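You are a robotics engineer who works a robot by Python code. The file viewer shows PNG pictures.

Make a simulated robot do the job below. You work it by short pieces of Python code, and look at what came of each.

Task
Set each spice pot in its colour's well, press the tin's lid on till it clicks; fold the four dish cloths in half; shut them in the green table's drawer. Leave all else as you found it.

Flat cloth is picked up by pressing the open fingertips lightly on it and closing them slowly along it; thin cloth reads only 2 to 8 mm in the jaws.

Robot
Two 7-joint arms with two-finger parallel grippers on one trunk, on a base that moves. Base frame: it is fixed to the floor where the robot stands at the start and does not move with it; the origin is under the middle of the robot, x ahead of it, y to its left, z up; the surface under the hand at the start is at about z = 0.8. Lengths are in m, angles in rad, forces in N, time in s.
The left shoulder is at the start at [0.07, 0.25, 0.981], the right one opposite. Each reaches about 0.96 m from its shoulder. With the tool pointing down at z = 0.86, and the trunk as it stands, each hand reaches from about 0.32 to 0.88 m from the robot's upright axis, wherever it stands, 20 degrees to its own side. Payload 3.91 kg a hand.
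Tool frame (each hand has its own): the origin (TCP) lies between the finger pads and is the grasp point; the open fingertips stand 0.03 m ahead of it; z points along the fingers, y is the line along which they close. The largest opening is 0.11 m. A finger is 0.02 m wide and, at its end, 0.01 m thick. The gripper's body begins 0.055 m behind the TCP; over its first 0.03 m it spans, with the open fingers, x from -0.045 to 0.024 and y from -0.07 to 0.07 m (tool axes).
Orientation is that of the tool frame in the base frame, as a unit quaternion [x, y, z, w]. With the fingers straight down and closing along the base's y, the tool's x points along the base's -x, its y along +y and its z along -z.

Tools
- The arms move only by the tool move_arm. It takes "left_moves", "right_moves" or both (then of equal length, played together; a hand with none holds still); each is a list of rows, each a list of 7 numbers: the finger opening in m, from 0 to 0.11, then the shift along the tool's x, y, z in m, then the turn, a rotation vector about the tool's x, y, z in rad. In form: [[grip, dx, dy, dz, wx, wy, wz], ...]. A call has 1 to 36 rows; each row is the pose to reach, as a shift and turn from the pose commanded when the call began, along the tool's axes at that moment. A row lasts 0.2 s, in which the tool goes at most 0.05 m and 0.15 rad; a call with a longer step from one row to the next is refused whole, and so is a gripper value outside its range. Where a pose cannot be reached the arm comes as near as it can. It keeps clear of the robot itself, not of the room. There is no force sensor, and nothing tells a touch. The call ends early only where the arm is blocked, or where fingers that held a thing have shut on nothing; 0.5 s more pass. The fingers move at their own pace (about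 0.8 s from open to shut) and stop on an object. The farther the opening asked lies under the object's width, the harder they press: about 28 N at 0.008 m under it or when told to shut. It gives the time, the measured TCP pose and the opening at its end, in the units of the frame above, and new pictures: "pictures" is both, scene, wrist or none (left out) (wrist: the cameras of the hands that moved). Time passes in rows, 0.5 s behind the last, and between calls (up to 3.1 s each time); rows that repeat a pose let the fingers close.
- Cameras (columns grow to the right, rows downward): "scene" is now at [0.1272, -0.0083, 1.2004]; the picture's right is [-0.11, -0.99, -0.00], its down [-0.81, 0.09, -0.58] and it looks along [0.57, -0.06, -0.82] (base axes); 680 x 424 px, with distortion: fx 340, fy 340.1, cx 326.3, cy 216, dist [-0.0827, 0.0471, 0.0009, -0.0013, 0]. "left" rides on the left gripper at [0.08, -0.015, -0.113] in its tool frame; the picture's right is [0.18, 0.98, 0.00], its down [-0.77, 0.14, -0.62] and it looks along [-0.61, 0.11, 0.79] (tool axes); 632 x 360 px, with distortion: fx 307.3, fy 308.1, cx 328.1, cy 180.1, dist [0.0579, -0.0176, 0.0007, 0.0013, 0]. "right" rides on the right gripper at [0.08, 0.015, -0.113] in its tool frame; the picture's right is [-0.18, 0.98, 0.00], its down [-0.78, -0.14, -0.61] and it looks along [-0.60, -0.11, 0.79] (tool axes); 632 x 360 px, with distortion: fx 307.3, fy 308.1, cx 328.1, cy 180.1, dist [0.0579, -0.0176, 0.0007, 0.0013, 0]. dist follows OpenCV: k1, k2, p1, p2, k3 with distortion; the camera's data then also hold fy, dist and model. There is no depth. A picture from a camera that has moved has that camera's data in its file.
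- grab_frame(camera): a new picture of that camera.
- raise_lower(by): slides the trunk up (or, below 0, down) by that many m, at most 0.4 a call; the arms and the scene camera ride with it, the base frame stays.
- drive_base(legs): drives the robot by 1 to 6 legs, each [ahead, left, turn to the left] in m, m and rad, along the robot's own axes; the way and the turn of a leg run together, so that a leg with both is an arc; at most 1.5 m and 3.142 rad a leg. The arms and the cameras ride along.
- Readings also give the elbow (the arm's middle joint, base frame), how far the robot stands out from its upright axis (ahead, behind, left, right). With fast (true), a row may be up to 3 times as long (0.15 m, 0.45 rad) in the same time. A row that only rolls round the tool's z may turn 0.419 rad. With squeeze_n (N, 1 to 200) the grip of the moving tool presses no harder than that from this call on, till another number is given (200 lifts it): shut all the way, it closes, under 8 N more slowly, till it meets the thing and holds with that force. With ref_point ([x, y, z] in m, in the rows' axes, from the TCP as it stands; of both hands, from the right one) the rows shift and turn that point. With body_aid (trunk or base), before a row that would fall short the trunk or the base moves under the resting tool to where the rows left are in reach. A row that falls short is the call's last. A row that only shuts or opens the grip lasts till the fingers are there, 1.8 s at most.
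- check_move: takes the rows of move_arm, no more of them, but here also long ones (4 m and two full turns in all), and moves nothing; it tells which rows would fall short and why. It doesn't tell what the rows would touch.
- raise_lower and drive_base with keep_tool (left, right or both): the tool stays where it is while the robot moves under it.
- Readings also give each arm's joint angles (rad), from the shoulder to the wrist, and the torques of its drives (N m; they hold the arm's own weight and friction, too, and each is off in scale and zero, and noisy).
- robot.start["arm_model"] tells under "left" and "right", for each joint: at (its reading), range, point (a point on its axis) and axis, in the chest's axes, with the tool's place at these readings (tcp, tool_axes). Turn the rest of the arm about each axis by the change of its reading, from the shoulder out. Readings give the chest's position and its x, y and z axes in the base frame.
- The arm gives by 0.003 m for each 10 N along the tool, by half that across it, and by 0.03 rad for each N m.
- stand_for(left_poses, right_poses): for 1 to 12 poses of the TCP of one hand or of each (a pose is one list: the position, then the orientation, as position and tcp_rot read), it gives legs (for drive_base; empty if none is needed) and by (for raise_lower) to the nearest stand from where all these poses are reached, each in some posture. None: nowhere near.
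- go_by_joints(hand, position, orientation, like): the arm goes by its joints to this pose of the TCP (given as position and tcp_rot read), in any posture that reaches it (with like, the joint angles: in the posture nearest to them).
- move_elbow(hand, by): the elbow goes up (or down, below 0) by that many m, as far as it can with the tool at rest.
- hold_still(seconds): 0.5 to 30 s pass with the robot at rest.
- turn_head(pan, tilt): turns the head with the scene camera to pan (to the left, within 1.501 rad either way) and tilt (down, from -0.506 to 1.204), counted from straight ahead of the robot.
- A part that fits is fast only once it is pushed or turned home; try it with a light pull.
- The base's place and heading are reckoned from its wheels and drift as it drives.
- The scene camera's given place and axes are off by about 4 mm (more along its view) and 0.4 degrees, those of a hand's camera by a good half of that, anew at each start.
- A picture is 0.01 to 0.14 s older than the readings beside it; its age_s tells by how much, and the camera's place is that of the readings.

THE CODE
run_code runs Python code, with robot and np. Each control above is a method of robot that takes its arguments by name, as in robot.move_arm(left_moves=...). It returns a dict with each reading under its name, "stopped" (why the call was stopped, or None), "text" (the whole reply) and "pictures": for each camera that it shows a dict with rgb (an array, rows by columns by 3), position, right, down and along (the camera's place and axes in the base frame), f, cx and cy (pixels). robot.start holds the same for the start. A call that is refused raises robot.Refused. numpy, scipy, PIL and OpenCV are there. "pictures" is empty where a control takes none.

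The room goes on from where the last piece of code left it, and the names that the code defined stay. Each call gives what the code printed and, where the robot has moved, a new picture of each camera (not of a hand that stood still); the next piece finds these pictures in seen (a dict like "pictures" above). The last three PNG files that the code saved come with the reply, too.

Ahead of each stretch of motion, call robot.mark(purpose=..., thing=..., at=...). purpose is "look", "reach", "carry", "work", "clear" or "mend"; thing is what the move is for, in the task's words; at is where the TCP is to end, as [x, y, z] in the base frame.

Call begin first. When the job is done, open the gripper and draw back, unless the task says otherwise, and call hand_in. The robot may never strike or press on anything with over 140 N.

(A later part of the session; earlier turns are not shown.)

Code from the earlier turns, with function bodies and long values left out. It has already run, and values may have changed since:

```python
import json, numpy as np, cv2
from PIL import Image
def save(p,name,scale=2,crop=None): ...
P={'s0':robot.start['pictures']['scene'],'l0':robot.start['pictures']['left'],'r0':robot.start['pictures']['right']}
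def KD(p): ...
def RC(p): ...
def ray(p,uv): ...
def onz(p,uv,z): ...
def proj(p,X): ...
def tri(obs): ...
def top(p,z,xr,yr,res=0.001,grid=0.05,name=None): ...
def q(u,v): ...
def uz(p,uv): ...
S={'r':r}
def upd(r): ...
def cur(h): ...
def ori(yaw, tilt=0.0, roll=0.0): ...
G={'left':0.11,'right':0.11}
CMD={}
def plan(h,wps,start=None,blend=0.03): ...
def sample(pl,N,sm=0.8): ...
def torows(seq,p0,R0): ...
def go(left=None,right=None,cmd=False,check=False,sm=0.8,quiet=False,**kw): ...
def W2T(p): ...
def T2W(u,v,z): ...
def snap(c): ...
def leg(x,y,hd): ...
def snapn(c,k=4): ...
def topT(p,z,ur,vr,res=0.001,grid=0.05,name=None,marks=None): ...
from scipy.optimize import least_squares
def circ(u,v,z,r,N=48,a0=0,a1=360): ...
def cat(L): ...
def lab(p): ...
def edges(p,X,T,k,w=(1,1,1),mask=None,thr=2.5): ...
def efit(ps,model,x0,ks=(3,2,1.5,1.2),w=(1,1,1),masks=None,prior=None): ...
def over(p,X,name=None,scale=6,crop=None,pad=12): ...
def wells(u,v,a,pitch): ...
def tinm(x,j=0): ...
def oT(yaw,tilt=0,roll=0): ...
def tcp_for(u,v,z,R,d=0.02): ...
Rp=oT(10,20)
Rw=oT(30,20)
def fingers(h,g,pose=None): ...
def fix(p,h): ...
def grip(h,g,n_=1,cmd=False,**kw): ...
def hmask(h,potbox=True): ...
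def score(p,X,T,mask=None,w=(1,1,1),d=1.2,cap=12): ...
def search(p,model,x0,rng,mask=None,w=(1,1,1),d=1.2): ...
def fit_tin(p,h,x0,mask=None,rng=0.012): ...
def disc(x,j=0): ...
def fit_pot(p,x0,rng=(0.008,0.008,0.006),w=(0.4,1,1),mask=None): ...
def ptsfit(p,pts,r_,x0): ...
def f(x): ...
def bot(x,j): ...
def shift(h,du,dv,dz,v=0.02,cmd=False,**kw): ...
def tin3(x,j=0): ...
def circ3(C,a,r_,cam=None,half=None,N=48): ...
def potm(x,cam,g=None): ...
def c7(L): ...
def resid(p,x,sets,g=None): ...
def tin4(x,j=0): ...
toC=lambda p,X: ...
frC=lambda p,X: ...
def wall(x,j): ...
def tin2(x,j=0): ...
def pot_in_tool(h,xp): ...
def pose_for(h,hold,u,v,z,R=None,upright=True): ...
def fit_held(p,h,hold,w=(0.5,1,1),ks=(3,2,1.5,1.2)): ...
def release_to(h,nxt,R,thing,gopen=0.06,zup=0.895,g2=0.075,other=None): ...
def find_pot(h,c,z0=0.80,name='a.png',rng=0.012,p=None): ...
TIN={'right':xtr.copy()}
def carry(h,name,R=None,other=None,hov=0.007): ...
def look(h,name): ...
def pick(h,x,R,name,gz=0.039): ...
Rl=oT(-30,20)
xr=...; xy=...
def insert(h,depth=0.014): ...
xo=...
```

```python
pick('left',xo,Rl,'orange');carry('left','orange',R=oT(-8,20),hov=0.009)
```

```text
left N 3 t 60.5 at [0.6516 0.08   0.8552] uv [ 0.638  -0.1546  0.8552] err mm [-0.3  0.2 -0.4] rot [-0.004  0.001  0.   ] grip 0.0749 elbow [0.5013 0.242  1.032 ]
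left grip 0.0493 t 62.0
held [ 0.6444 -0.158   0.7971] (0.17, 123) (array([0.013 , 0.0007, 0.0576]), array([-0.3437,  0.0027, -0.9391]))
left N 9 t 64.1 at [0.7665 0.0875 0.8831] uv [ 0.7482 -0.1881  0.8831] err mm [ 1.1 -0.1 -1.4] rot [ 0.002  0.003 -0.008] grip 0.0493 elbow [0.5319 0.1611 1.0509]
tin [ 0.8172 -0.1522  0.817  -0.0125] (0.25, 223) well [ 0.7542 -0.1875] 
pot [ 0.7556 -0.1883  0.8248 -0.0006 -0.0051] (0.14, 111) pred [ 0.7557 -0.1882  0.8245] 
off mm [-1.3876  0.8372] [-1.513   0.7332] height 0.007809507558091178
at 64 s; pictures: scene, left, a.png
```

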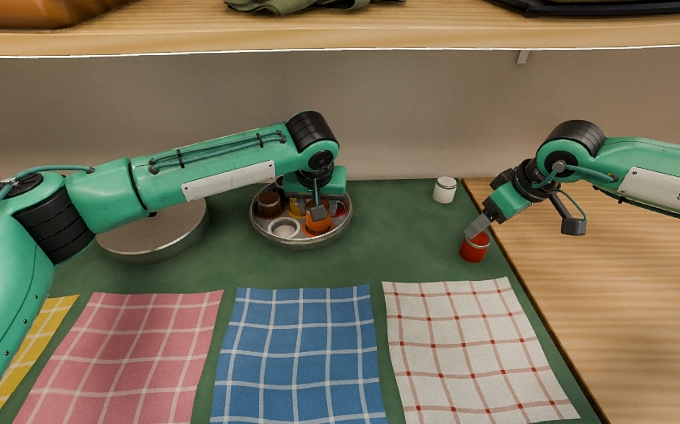

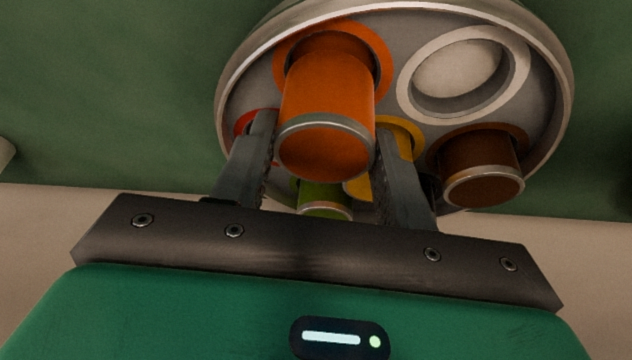

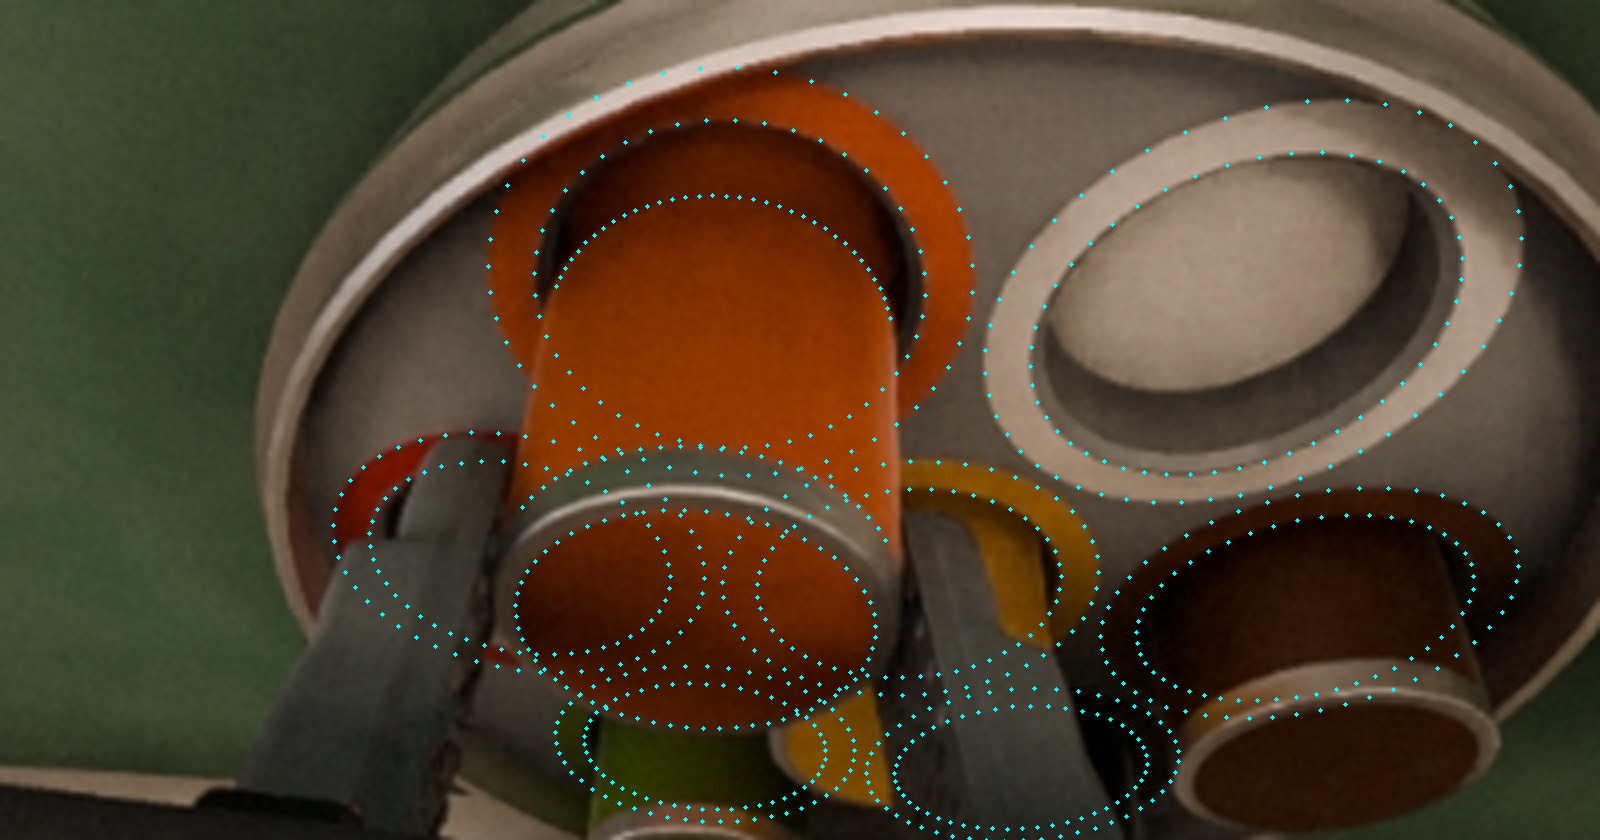

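```python
P['l12']=seen['left'];P['s12']=seen['scene']
ok=insert('left');print(ok)
def lidm(x,j,ps):
    a0=np.degrees(np.arctan2(*(W2T(ps[j]['position'])[:2]-x[:2])[::-1]))
    return cat([circ(x[0],x[1],x[2],x[3],90),circ(x[0],x[1],0.80,x[3],40,a0-60,a0+60)])
for z in (0.83,0.835,0.84): print(z,W2T(onz(P['s3'],[(40+600/8,255+375/8)],z)))
pts_=np.array([(90,590),(130,690),(250,735),(400,748),(600,708),(800,615),(150,450),(300,295),(500,178),(800,112)])/8+[40-0.44,255-0.44]
for z in (0.83,0.835,0.84):
    s_=least_squares(lambda x:np.linalg.norm(W2T(onz(P['s3'],pts_,z))[:,:2]-x[:2],axis=1)-x[2],[0.79,0.17,0.12]);print(z,s_.x,np.abs(s_.fun).max())
pb=np.array([(200,800),(300,838),(420,845),(600,820),(800,745)])/8+[40-0.44,255-0.44]
print(np.linalg.norm(W2T(onz(P['s3'],pb,0.8))[:,:2]-s_.x[:2],axis=1))
print([W2T(onz(P['s3'],(40+594/8-.44,255+308/8-.44),z)) for z in (0.855,0.86,0.865)])
save(P['l12'],'a.png',4,(200,0,600,230))
```

```text
left N 4 t 65.4 at [0.7643 0.0882 0.8617] uv [ 0.7464 -0.1867  0.8617] err mm [-0.6  0.5  0.2] rot [0. 0. 0.] grip 0.0493 elbow [0.5306 0.1636 1.0429]
dtorque [-0.93  0.41  0.14 -0.17 -0.1   0.04 -0.08] ez 0.00024521285196710263
True
0.83 [[0.8014 0.1858 0.83  ]]
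0.835 [[0.7948 0.1835 0.835 ]]
0.84 [[0.7883 0.1811 0.84  ]]
0.83 [0.797  0.18   0.1191] 0.0028731050461710955
0.835 [0.7905 0.1777 0.1179] 0.002844798607098617
0.84 [0.784  0.1754 0.1167] 0.002816492170289994
[0.1174 0.1145 0.112  0.1112 0.1117]
[array([0.7995, 0.1809, 0.855 ]), array([0.7927, 0.1784, 0.86  ]), array([0.7858, 0.176 , 0.865 ])]
at 65 s; pictures: scene, left, a.png
```

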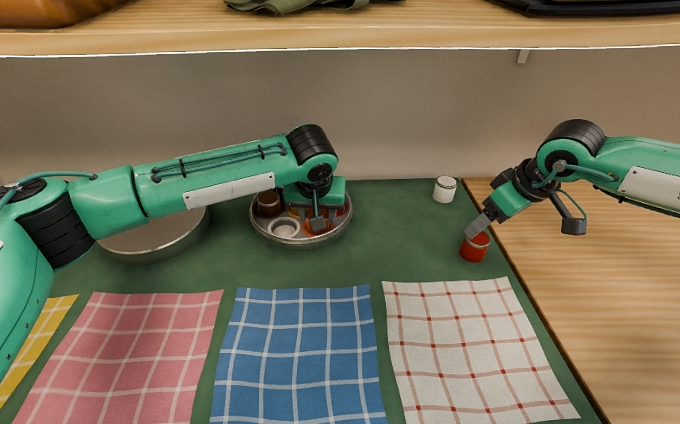

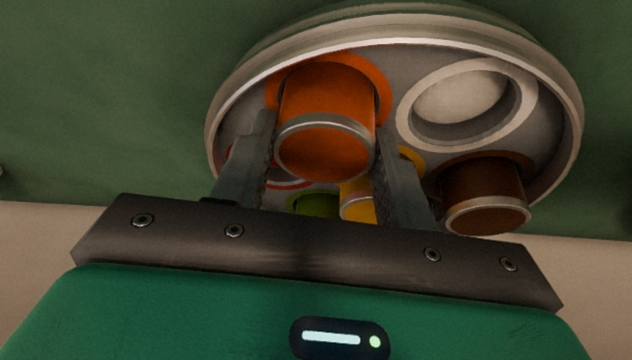

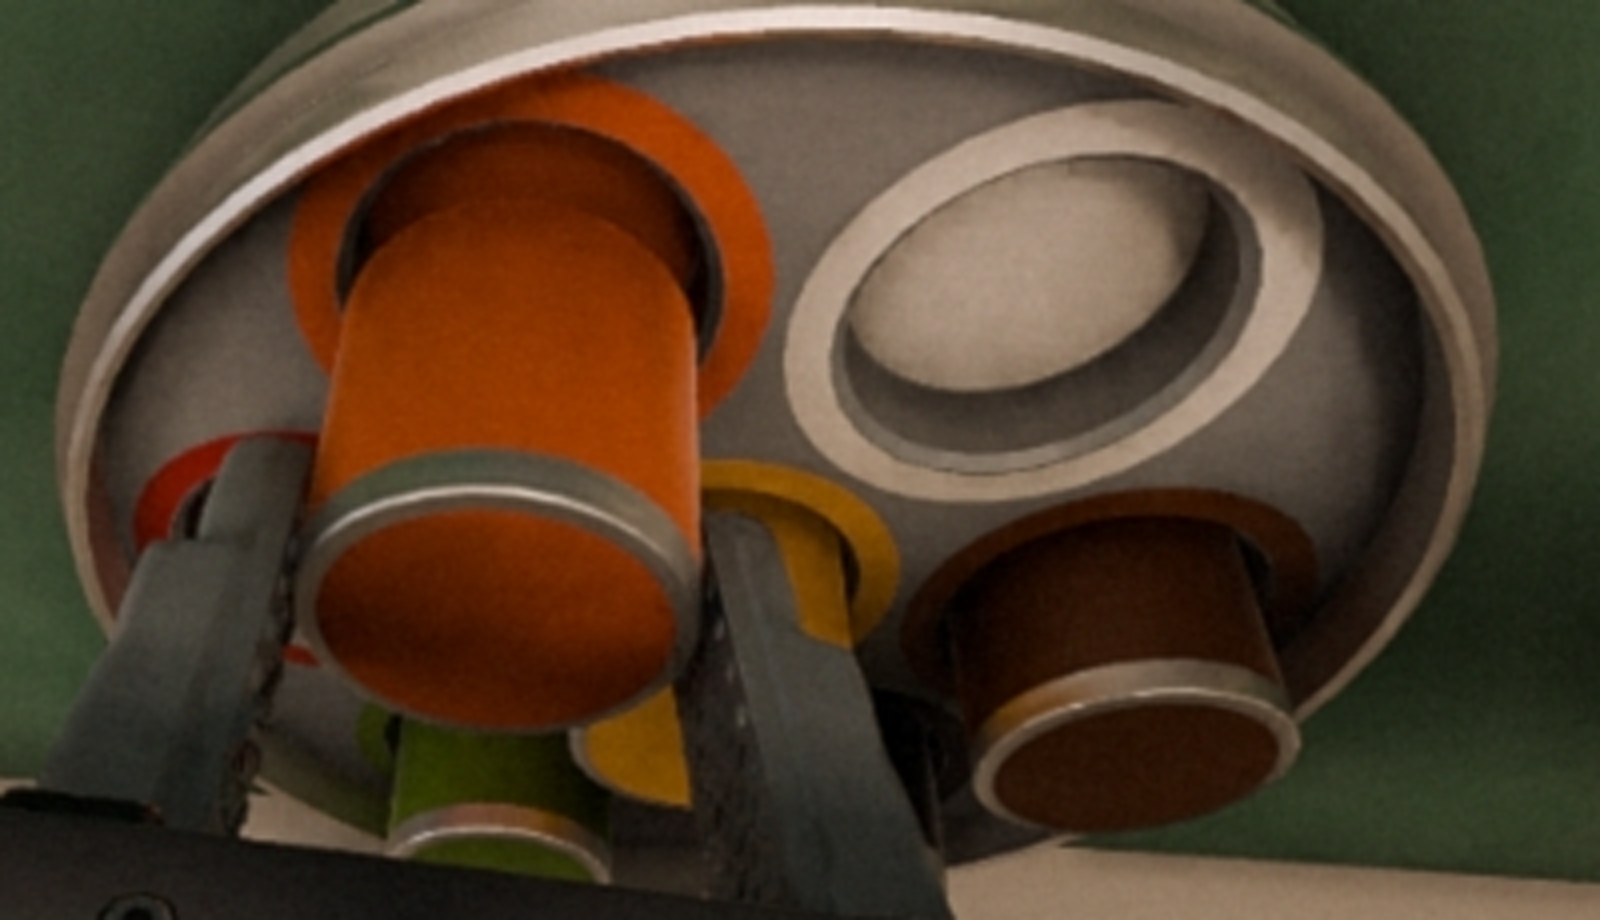

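```python
P['l13']=seen['left']
p0,R0=cur('left');Rk=oT(-20,0)
robot.mark(purpose='clear',thing='orange spice pot',at=list(p0+[0,0,0.05]))
grip('left',0.057)
robot.mark(purpose='reach',thing="tin's lid",at=list(T2W(0.79,0.18,0.875)))
go(left=[dict(p=[p0[0],p0[1],0.914],v=0.03),dict(p=T2W(0.79,0.18,0.92),R=Rk,g=0.06)])
P['l14']=snap('left');P['s14']=snap('scene')
xr=find_pot('right',xr[:2],name=None,rng=0.004)
pick('right',xr,Rw,'red');carry('right','red',hov=0.009)
save(P['l14'],'b.png',2.5)
```

```text
left grip 0.057 t 65.9
left N 11 t 68.6 at [0.6733 0.4478 0.9184] uv [0.7879 0.1819 0.9184] err mm [-2.7  1.1 -1.6] rot [-0.01  -0.002  0.003] grip 0.0602 elbow [0.446  0.3333 1.079 ]
pot [ 0.6616 -0.5092  0.8006] (0.08, 106)
right N 2 t 69.5 at [ 0.7946 -0.2489  0.8587] uv [ 0.656  -0.5128  0.8587] err mm [ 0.4 -0.1  0.3] rot [-0.002 -0.001 -0.001] grip 0.0763 elbow [ 0.3206 -0.7863  1.0937]
right grip 0.049 t 71.1
held [ 0.6616 -0.5085  0.8001] (0.18, 123) (array([0.0132, 0.0005, 0.0574]), array([-0.3401,  0.0008, -0.9404]))
right N 13 t 74.7 at [0.8362 0.0631 0.8876] uv [ 0.8048 -0.2355  0.8876] err mm [ 0.9 -0.3 -0.2] rot [-0.003 -0.004  0.001] grip 0.049 elbow [ 0.52   -0.5611  1.1079]
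tin [ 0.8087 -0.1594  0.8183 -0.0027] (0.25, 215) well [ 0.8085 -0.2316] 
pot [ 0.8109 -0.2317  0.8295 -0.0062  0.0069] (0.22, 124) pred [ 0.8109 -0.2317  0.8291] 
off mm [-2.4083  0.1155] [-2.3949  0.1023] height 0.01123910171016429
at 75 s; pictures: scene, right, left, a.png, b.png
```

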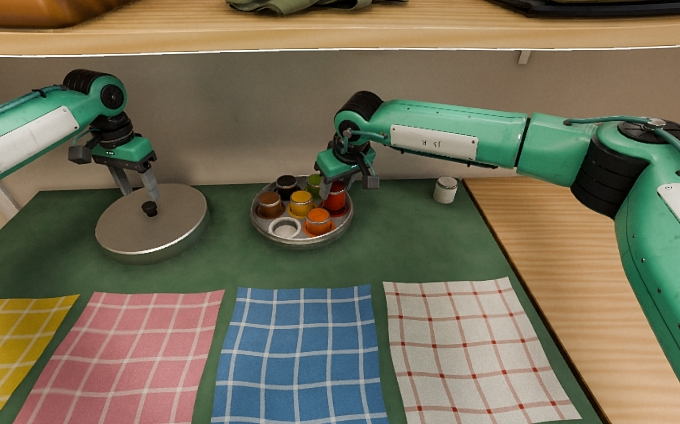

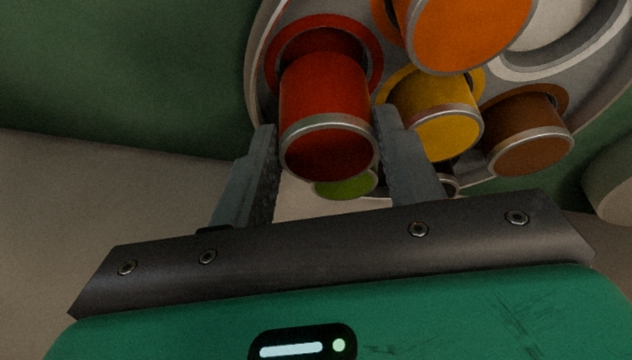

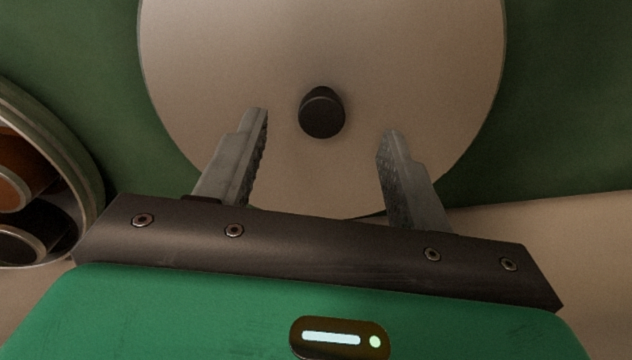

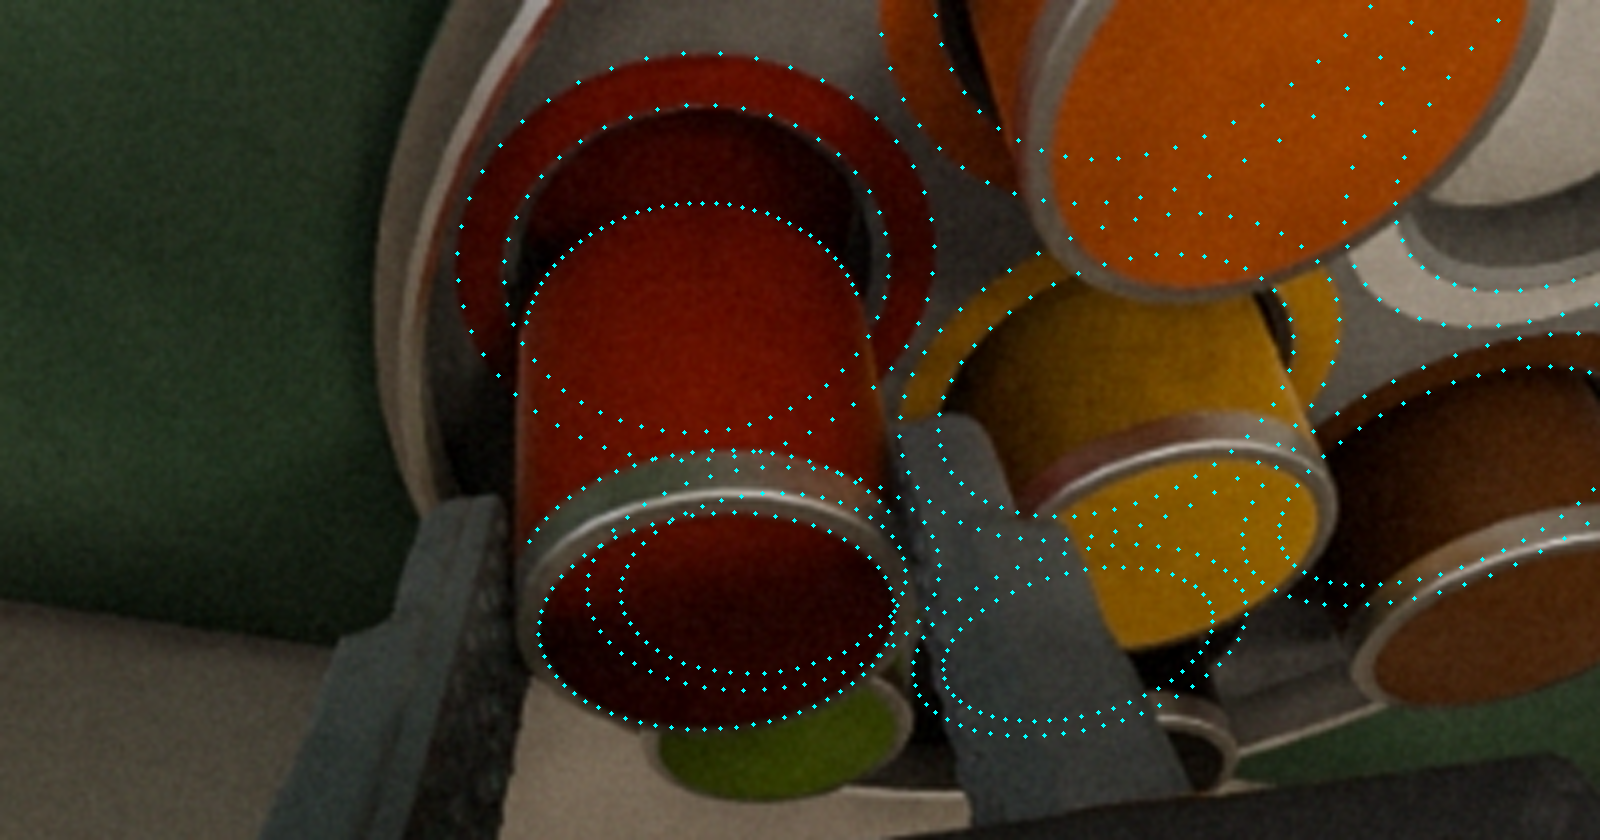

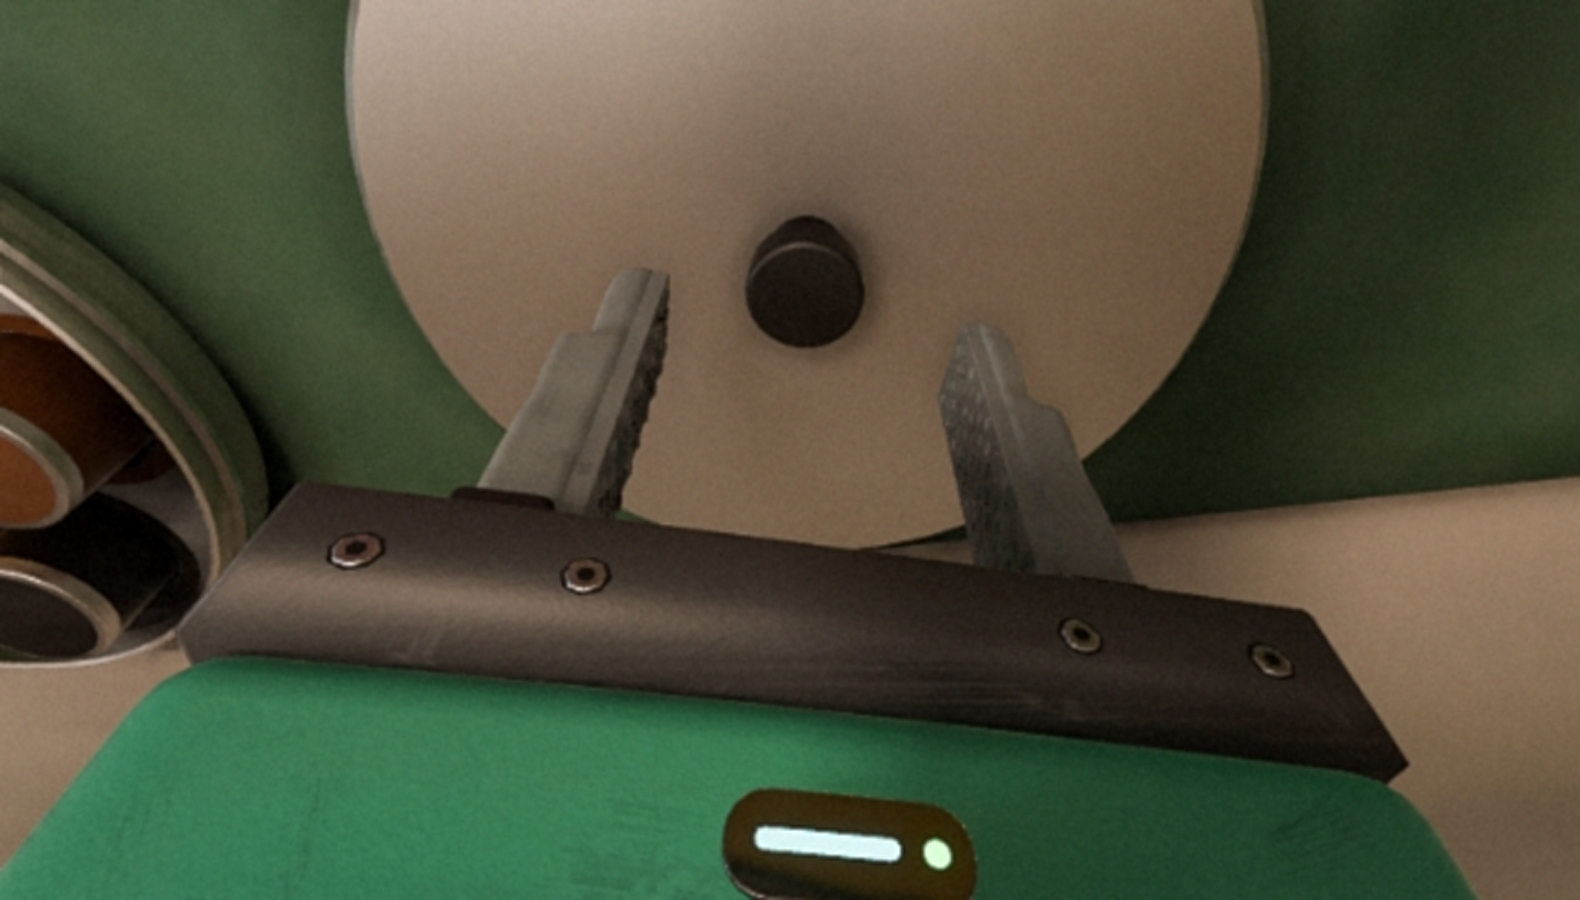

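```python
if insert('right',0.012):
    release_to('right',(0.856,-0.508),Rw,('red spice pot','white spice pot'),gopen=0.055)
    xb=find_pot('right',(0.856,-0.508))
```

```text
right N 4 t 75.9 at [0.8336 0.062  0.8641] uv [ 0.802  -0.2356  0.8641] err mm [-0.3 -0.4 -0.5] rot [0. 0. 0.] grip 0.049 elbow [ 0.5207 -0.5613  1.0972]
dtorque [ 0.46 -0.26 -0.06  0.15 -0.12  0.04  0.05] ez -0.0004529891558439081
right grip 0.0549 t 76.5
right N 9 t 78.5 at [ 0.9308 -0.1045  0.9063] uv [ 0.8343 -0.4257  0.9063] err mm [-44.9  74.7   2.5] rot [-0.003  0.004 -0.009] grip 0.0696 elbow [ 0.466  -0.6636  1.106 ]
pot [ 0.8554 -0.509   0.8005] (0.2, 97)
at 79 s; pictures: scene, right, a.png
```

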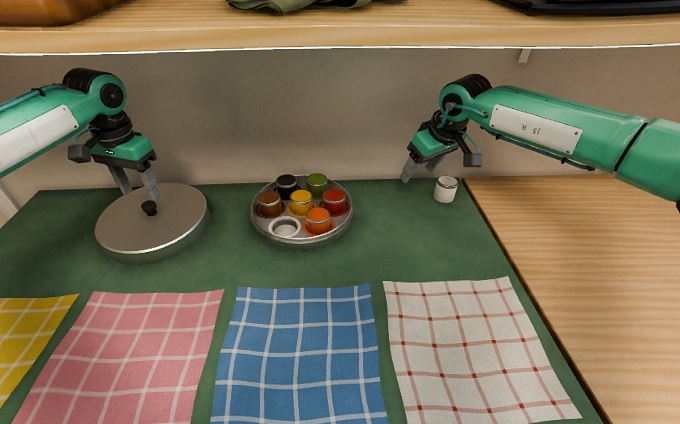

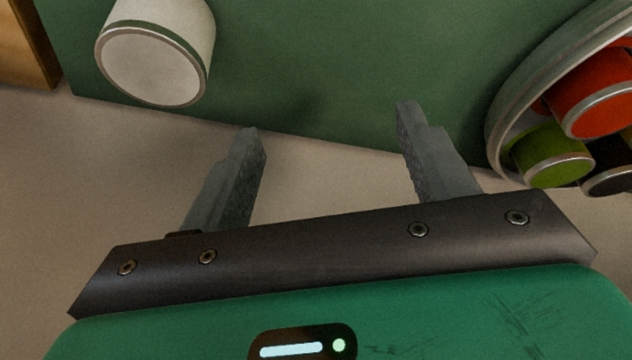

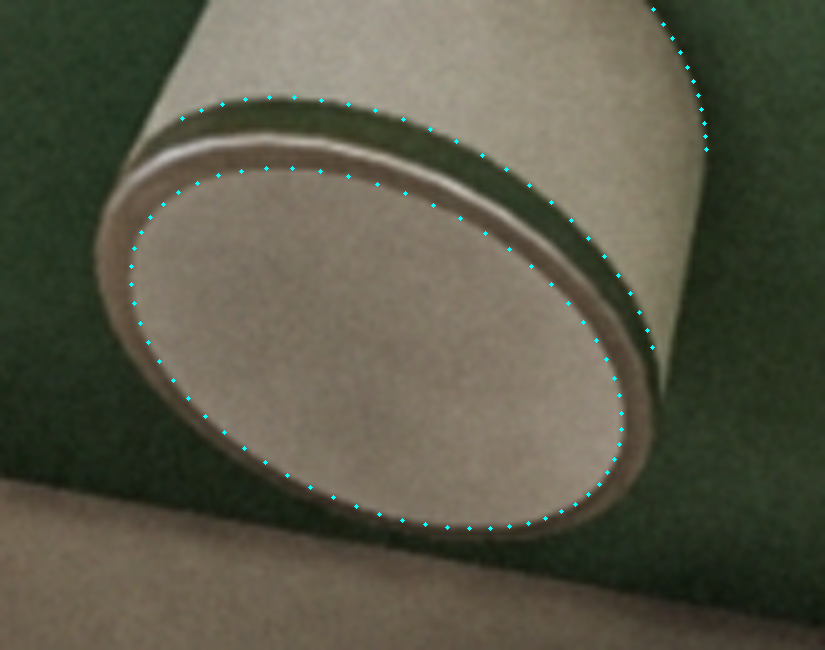

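```python
print(S['r']['text'])
G['right']=0.07
go(right=[dict(p=tcp_for(xb[0],xb[1],0.882,Rp),R=Rp,g=0.075),dict(p=tcp_for(xb[0],xb[1],0.839,Rp))],check=True)
```

```text
t: 78.5
left_position: [0.674, 0.4475, 0.9184]
left_tcp_rot: [-0.007, 1.0, -0.003, -0.001]
left_grip_width: 0.0602
left_joint angles: [1.545, 0.757, -1.447, 1.237, 1.52, -1.66, 0.131]
left_joint torques: [36.02, -0.24, 8.25, 0.47, 0.03, 0.12, 0.2]
left_elbow: [0.301, 0.4689, 1.0791]
right_position: [0.9308, -0.1045, 0.9063]
right_tcp_rot: [-0.417, 0.892, 0.073, 0.155]
right_grip_width: 0.0696
right_joint angles: [1.644, 0.681, -1.682, 1.33, -1.548, 1.175, -3.002]
right_joint torques: [30.78, -0.79, 6.9, -1.14, -0.12, -0.17, 0.02]
right_elbow: [0.6699, -0.4569, 1.106]
right hand out of reach, approached as far as the arm can: row 7 (row 7: joint 7 at its end (1 is at the shoulder); short by 0.011 m and 0.0 rad)
right joints allow a turn about the tool's z of: [5.934, 0.0]
trunk travel left (down, up): [-0.521, 0.419]
robot x, y, heading: [0.1284, -0.1398, 0.362]
stands out: [0.8, 0.29, 0.58, 0.56]
chest position: [0.1355, -0.1384, 1.0842]
chest axes: [[0.9357, 0.3528, -0.0048], [-0.3528, 0.9357, -0.0004], [0.0043, 0.0021, 1.0]]
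head pan, tilt: [-0.051, 0.719]
4 every row is in reach
at 79 s; pictures: scene
```

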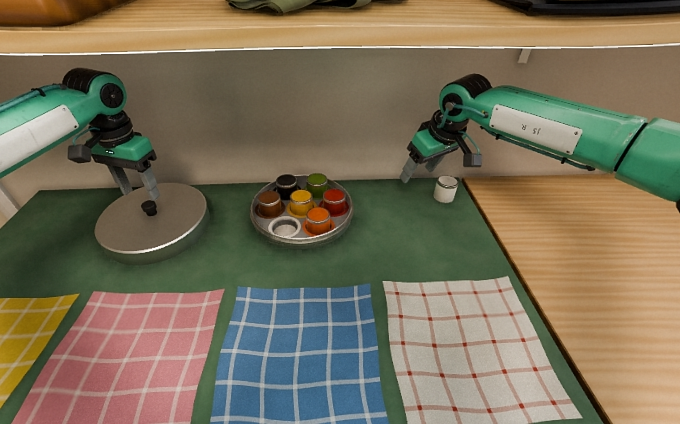

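```python
_go=go
def go(left=None,right=None,cmd=False,check=False,sm=0.8,pre=True,**kw):
    if pre and not check:
        pls={};st={}
        for h,w in (('left',left),('right',right)):
            if w is not None: st[h]=CMD[h] if cmd else cur(h); pls[h]=plan(h,w,st[h])
        N=max(int(np.ceil(max(p[0][-1] for p in pls.values())-1e-6)),1)
        c=robot.check_move(**{h+'_moves':torows(sample(pls[h],N,sm),*st[h]) for h in pls})
        if 'every row is in reach' not in c['text'] or 'short' in c['text']: raise Exception('not in reach: '+c['text'])
    r=_go(left=left,right=right,cmd=cmd,check=check,sm=sm,**kw)
    if not check:
        for l in r['text'].split('\n'):
            if 'reach' in l or 'block' in l or 'nothing' in l: print('!!',l)
    return r
robot.mark(purpose='reach',thing='white spice pot',at=list(tcp_for(xb[0],xb[1],0.839,Rp)))
go(right=[dict(p=tcp_for(xb[0],xb[1],0.882,Rp),R=Rp,g=0.075,v=0.035),dict(p=tcp_for(xb[0],xb[1],0.868,Rp),v=0.02)],sm=0.4)
xb=find_pot('right',xb[:2],name='b.png',rng=0.006)
pick('right',xb,Rp,'white');carry('right','white',R=Rw,hov=0.009)
```

```text
right N 4 t 80.5 at [ 0.9738 -0.1772  0.8872] uv [ 0.849  -0.5088  0.8872] err mm [-0.2  1.3  0.4] rot [ 0.008 -0.007  0.003] grip 0.0756 elbow [ 0.4479 -0.6866  1.0981]
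pot [ 0.8547 -0.5086  0.7996] (0.2, 123)
right N 2 t 81.4 at [ 0.9729 -0.1786  0.8574] uv [ 0.8476 -0.5098  0.8574] err mm [-0.3 -0.2  0. ] rot [-0.006  0.002 -0.005] grip 0.0756 elbow [ 0.4508 -0.6848  1.0899]
right grip 0.049 t 82.7
held [ 0.8539 -0.5083  0.8005] (0.22, 97) (array([0.0132, 0.0007, 0.0551]), array([-0.3347, -0.0009, -0.9423]))
right N 15 t 86.7 at [0.7371 0.1414 0.8834] uv [ 0.7397 -0.1273  0.8834] err mm [-1.4 -1.2 -0.2] rot [0.003 0.001 0.002] grip 0.049 elbow [ 0.5363 -0.5001  1.113 ]
tin [ 0.8085 -0.1583  0.8201 -0.0023] (0.24, 189) well [ 0.746 -0.122] 
pot [ 0.7454 -0.1233  0.8257  0.0001  0.0046] (0.19, 101) pred [ 0.7446 -0.1236  0.827 ] 
off mm [0.6436 1.2946] [1.4499 1.5256] height 0.005580287439756804
at 87 s; pictures: scene, right, b.png, a.png
```

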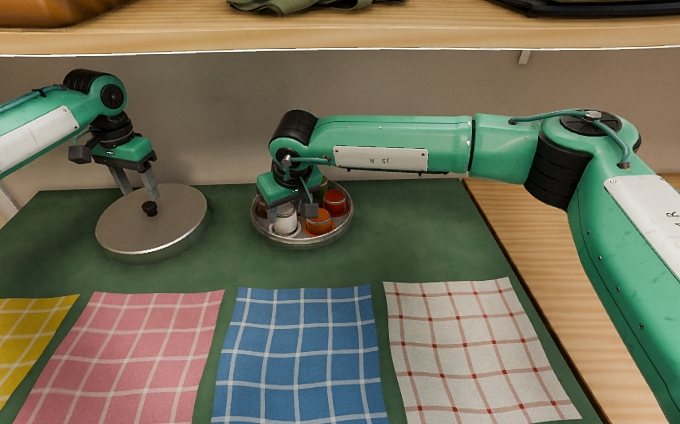

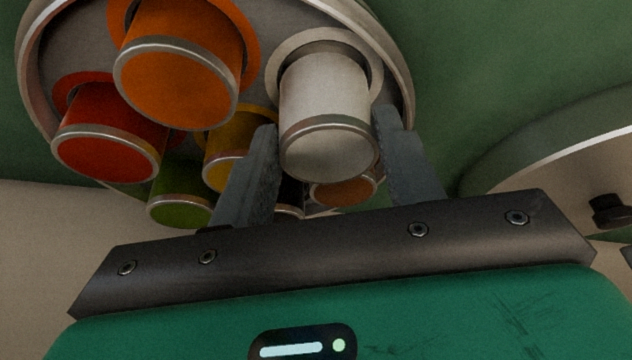

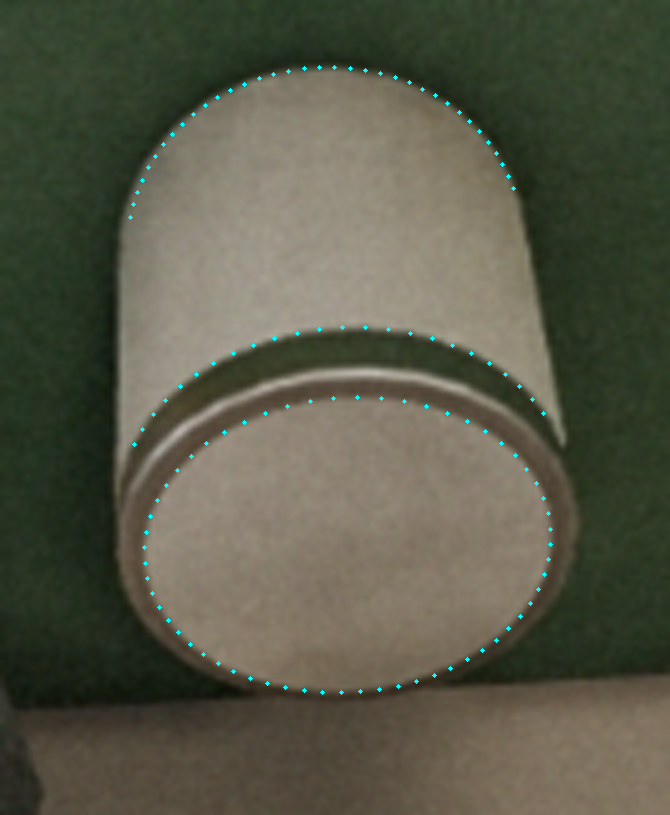

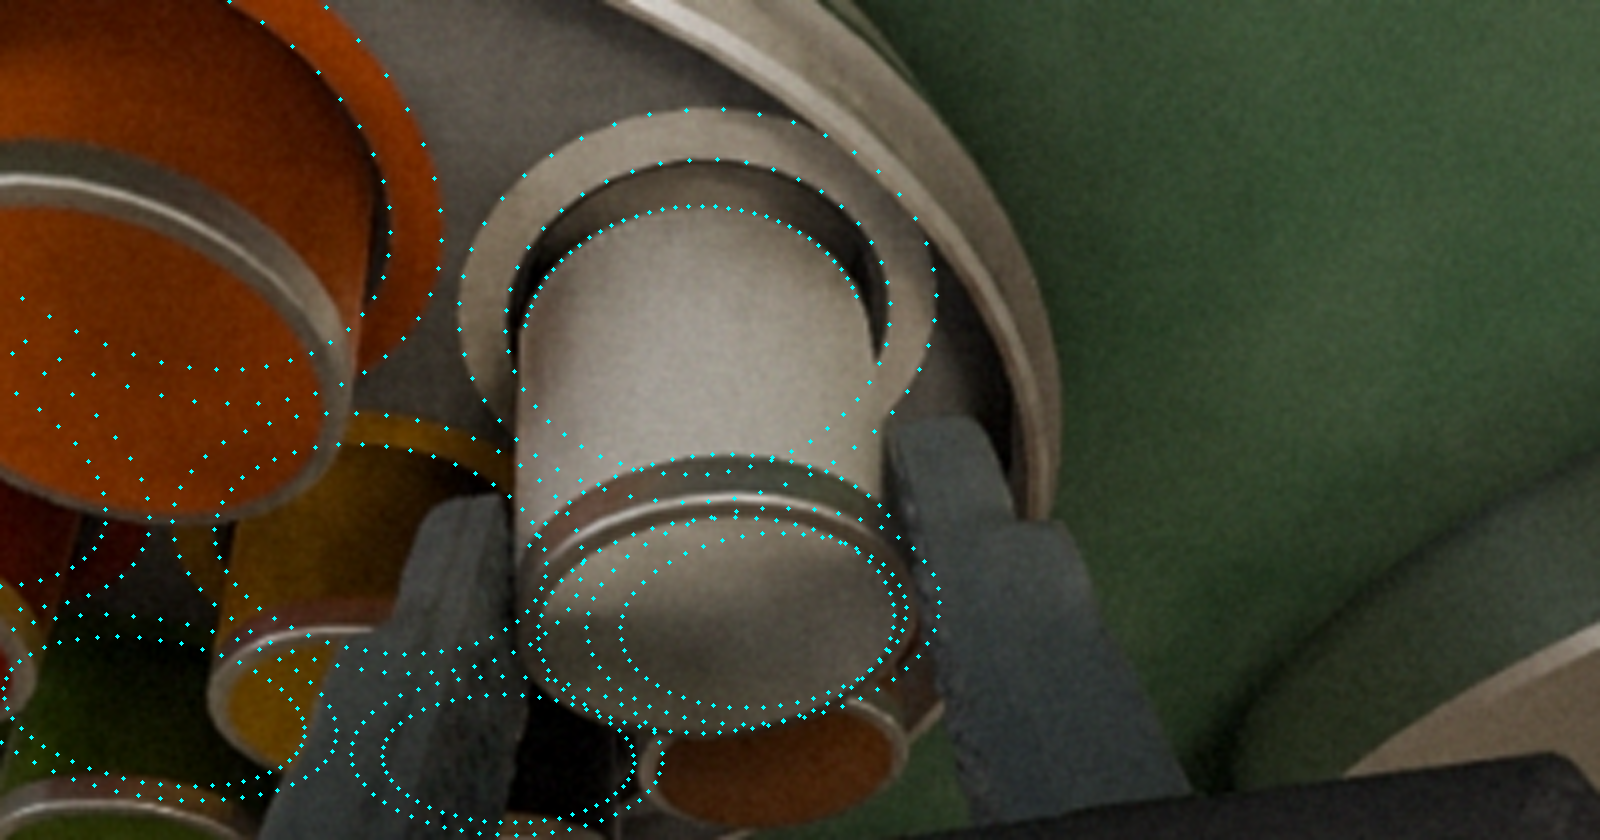

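```python
if insert('right',0.012):
    p0,R0=cur('right')
    robot.mark(purpose='clear',thing='white spice pot',at=list(T2W(0.70,-0.38,0.925)))
    grip('right',0.055)
    go(right=[dict(p=[p0[0],p0[1],0.914],v=0.03),dict(p=T2W(0.70,-0.38,0.925),R=oT(32,42),g=0.11)])
P['r15']=snapn('right');P['s15']=snapn('scene');P['l15']=snapn('left')
save(P['s15'],'a.png',8,(235,155,365,260));save(P['r15'],'b.png',2.5)
```

```text
right N 4 t 87.9 at [0.7379 0.1434 0.8645] uv [ 0.7411 -0.1257  0.8645] err mm [ 0.3  0.3 -0.7] rot [0. 0. 0.] grip 0.049 elbow [ 0.5376 -0.4971  1.1021]
dtorque [ 1.    0.05 -0.05  0.9  -0.01  0.05  0.06] ez -0.000652786704591124
right grip 0.0549 t 88.5
right N 9 t 90.9 at [ 0.789  -0.1094  0.9263] uv [ 0.6999 -0.3803  0.9263] err mm [ 0.  -0.3  1.3] rot [-0.002 -0.004  0.004] grip 0.1099 elbow [ 0.3772 -0.752   1.1021]
at 91 s; pictures: scene, right, a.png, b.png
```

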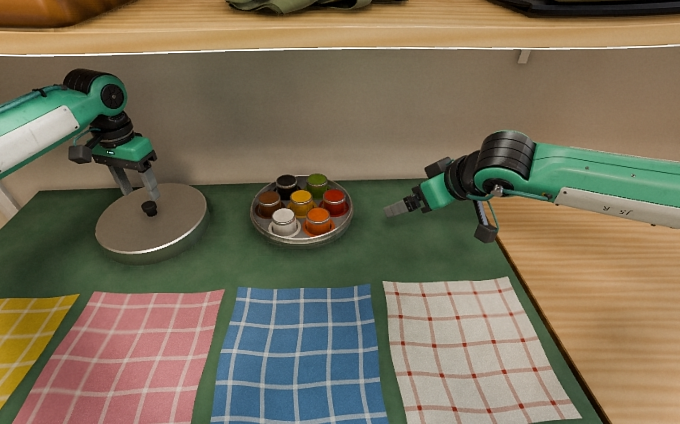

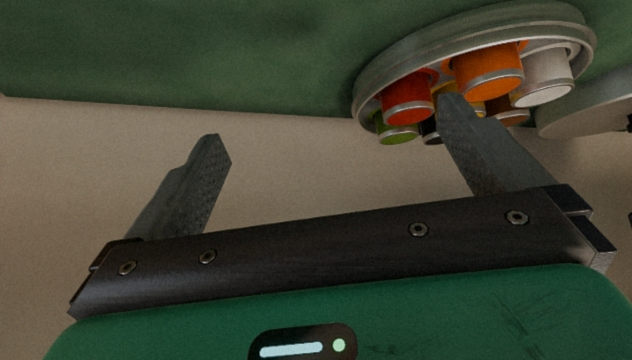

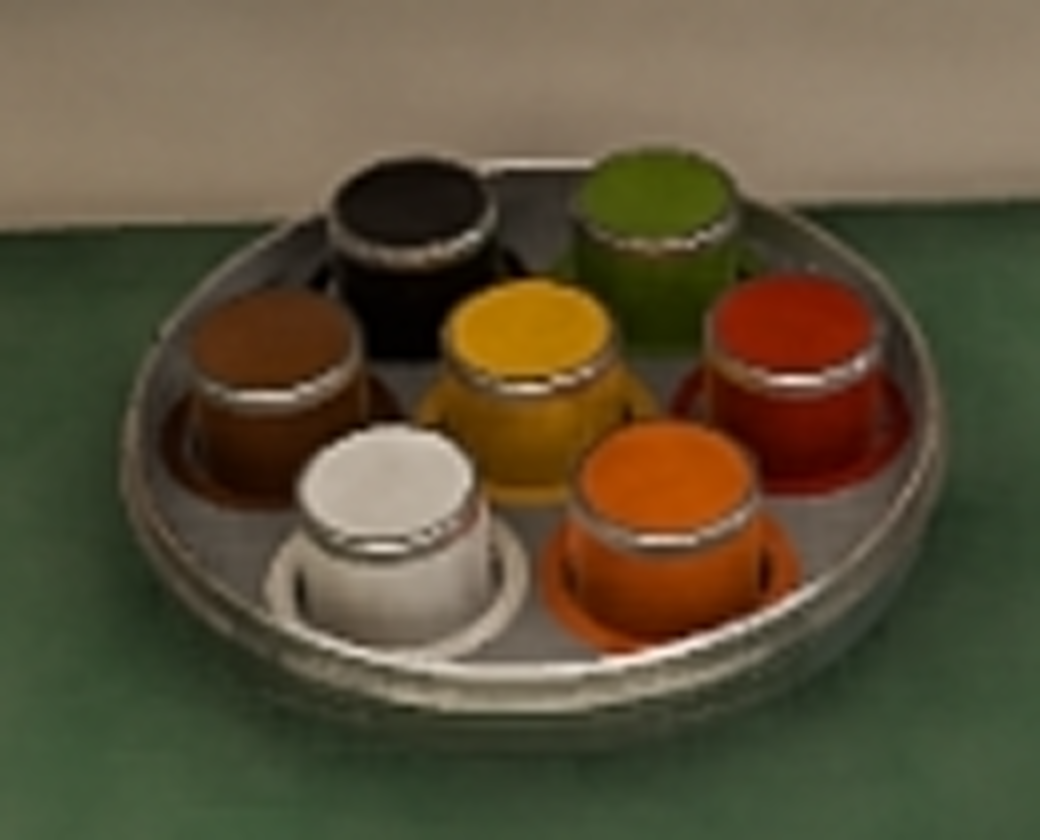

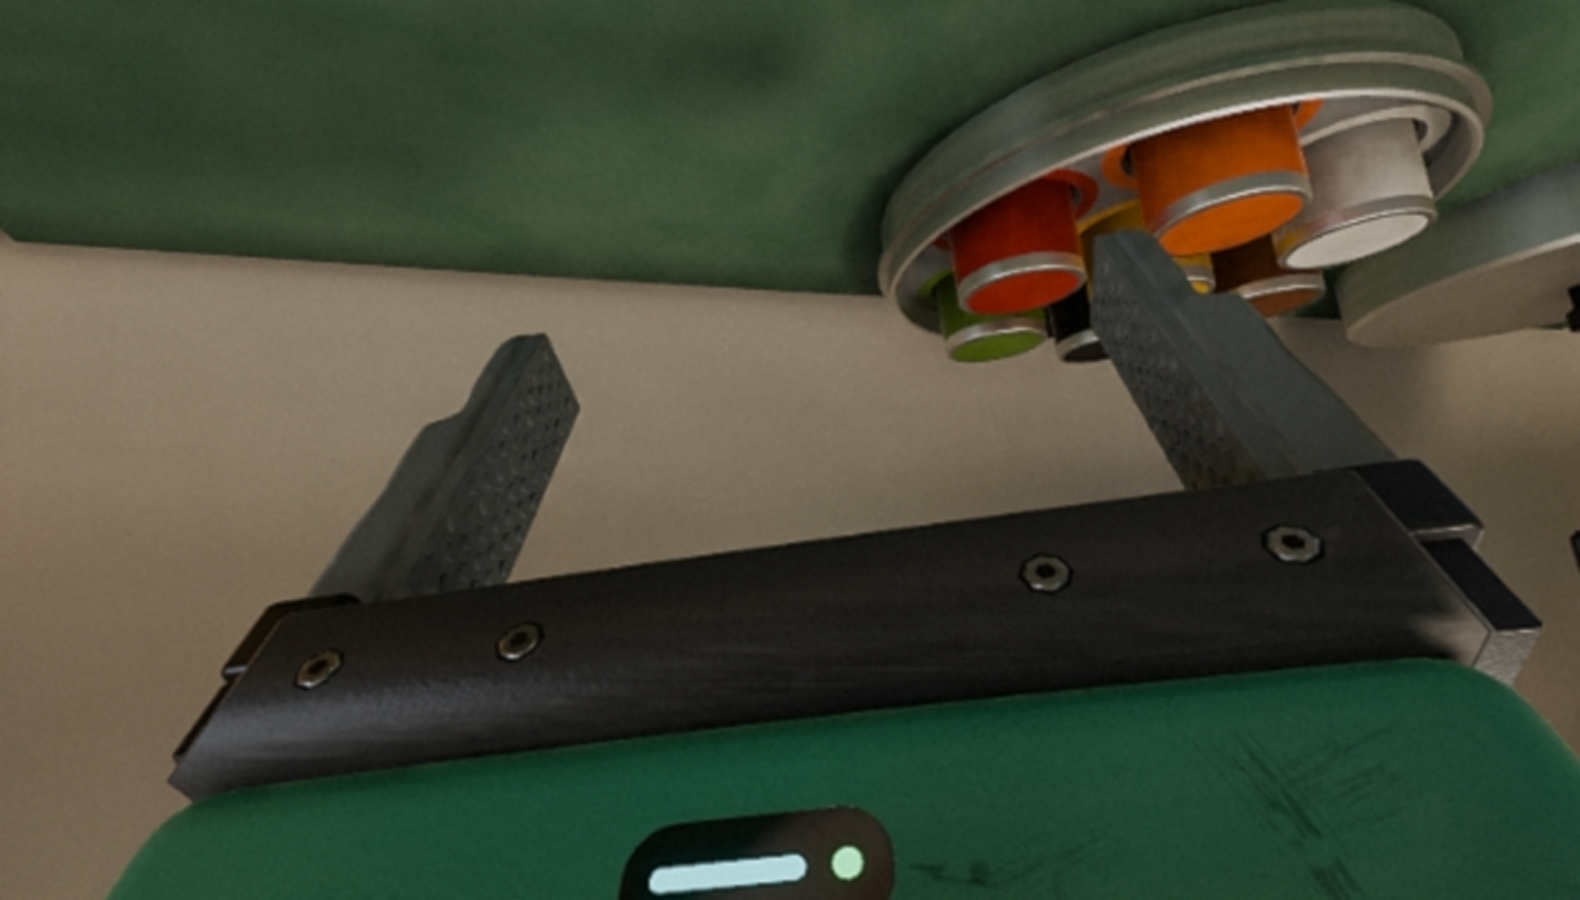

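```python
p=fix(P['l15'],'left');ps=P['s15']
ml=np.ones((360,632),np.uint8);cv2.fillPoly(ml,[np.array([[0,250],[110,188],[185,190],[240,103],[272,103],[255,200],[385,215],[372,150],[385,123],[405,128],[458,228],[632,250],[632,360],[0,360]])],0)
for z in (0.832,0.836,0.84):
    x=search(p,lambda x,j:circ(x[0],x[1],z,x[2],120),[0.79,0.18,0.117],[(0.01,0.001),(0.008,0.001),(0.003,0.001)],ml)
    x,e=efit([p],lambda x,j:circ(x[0],x[1],z,x[2],120),x,ks=(2,1.5),masks=[ml]);print('left lid',z,x,e)
    y,e=efit([ps],lambda x,j:circ(x[0],x[1],z,x[2],120),[0.79-(z-0.835)*1.2,0.176,0.117],ks=(4,3,2,1.5));print('scene lid',z,y,e)
for z in (0.856,0.86,0.864):
    c=W2T(onz(p,(322,117),z));k,e=efit([p],lambda x,j:circ(x[0],x[1],z,x[2],40,-130,130),[c[0],c[1],0.015],ks=(3,2,1.5));print('knob',z,k,e)
# tin neck
p12=fix(P['l12'],'left');p13=fix(P['l13'],'left')
a=over(p13,np.vstack([circ(0.8172,-0.1522,z,r_,120)[0] for z,r_ in ((0.83,0.112),(0.819,0.117),(0.798,0.112))]),None,3.5,crop=(190,0,610,240))
b_=over(p,np.vstack([circ(x[0],x[1],0.84,x[2],120)[0],circ(k[0],k[1],0.864,k[2])[0]]),None,3.5,crop=(110,0,530,240))
Image.fromarray(np.vstack([a,b_])).save('a.png')
save(ps,'b.png',10,(85,165,225,280))
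```

```text
left lid 0.832 [0.7943 0.1784 0.1159] (0.14, 43)
scene lid 0.832 [0.796  0.1796 0.1189] (0.23, 116)
left lid 0.836 [0.7926 0.1787 0.1135] (0.13, 43)
scene lid 0.836 [0.7912 0.1767 0.1179] (0.23, 116)
left lid 0.84 [0.7903 0.1767 0.1136] (0.12, 23)
scene lid 0.84 [0.7865 0.1738 0.117 ] (0.24, 116)
knob 0.856 [0.7964 0.1783 0.015 ] (0.05, 39)
knob 0.86 [0.7945 0.1787 0.0147] (0.2, 39)
knob 0.864 [0.7926 0.1792 0.0143] (0.21, 39)
at 91 s; pictures: a.png, b.png
```

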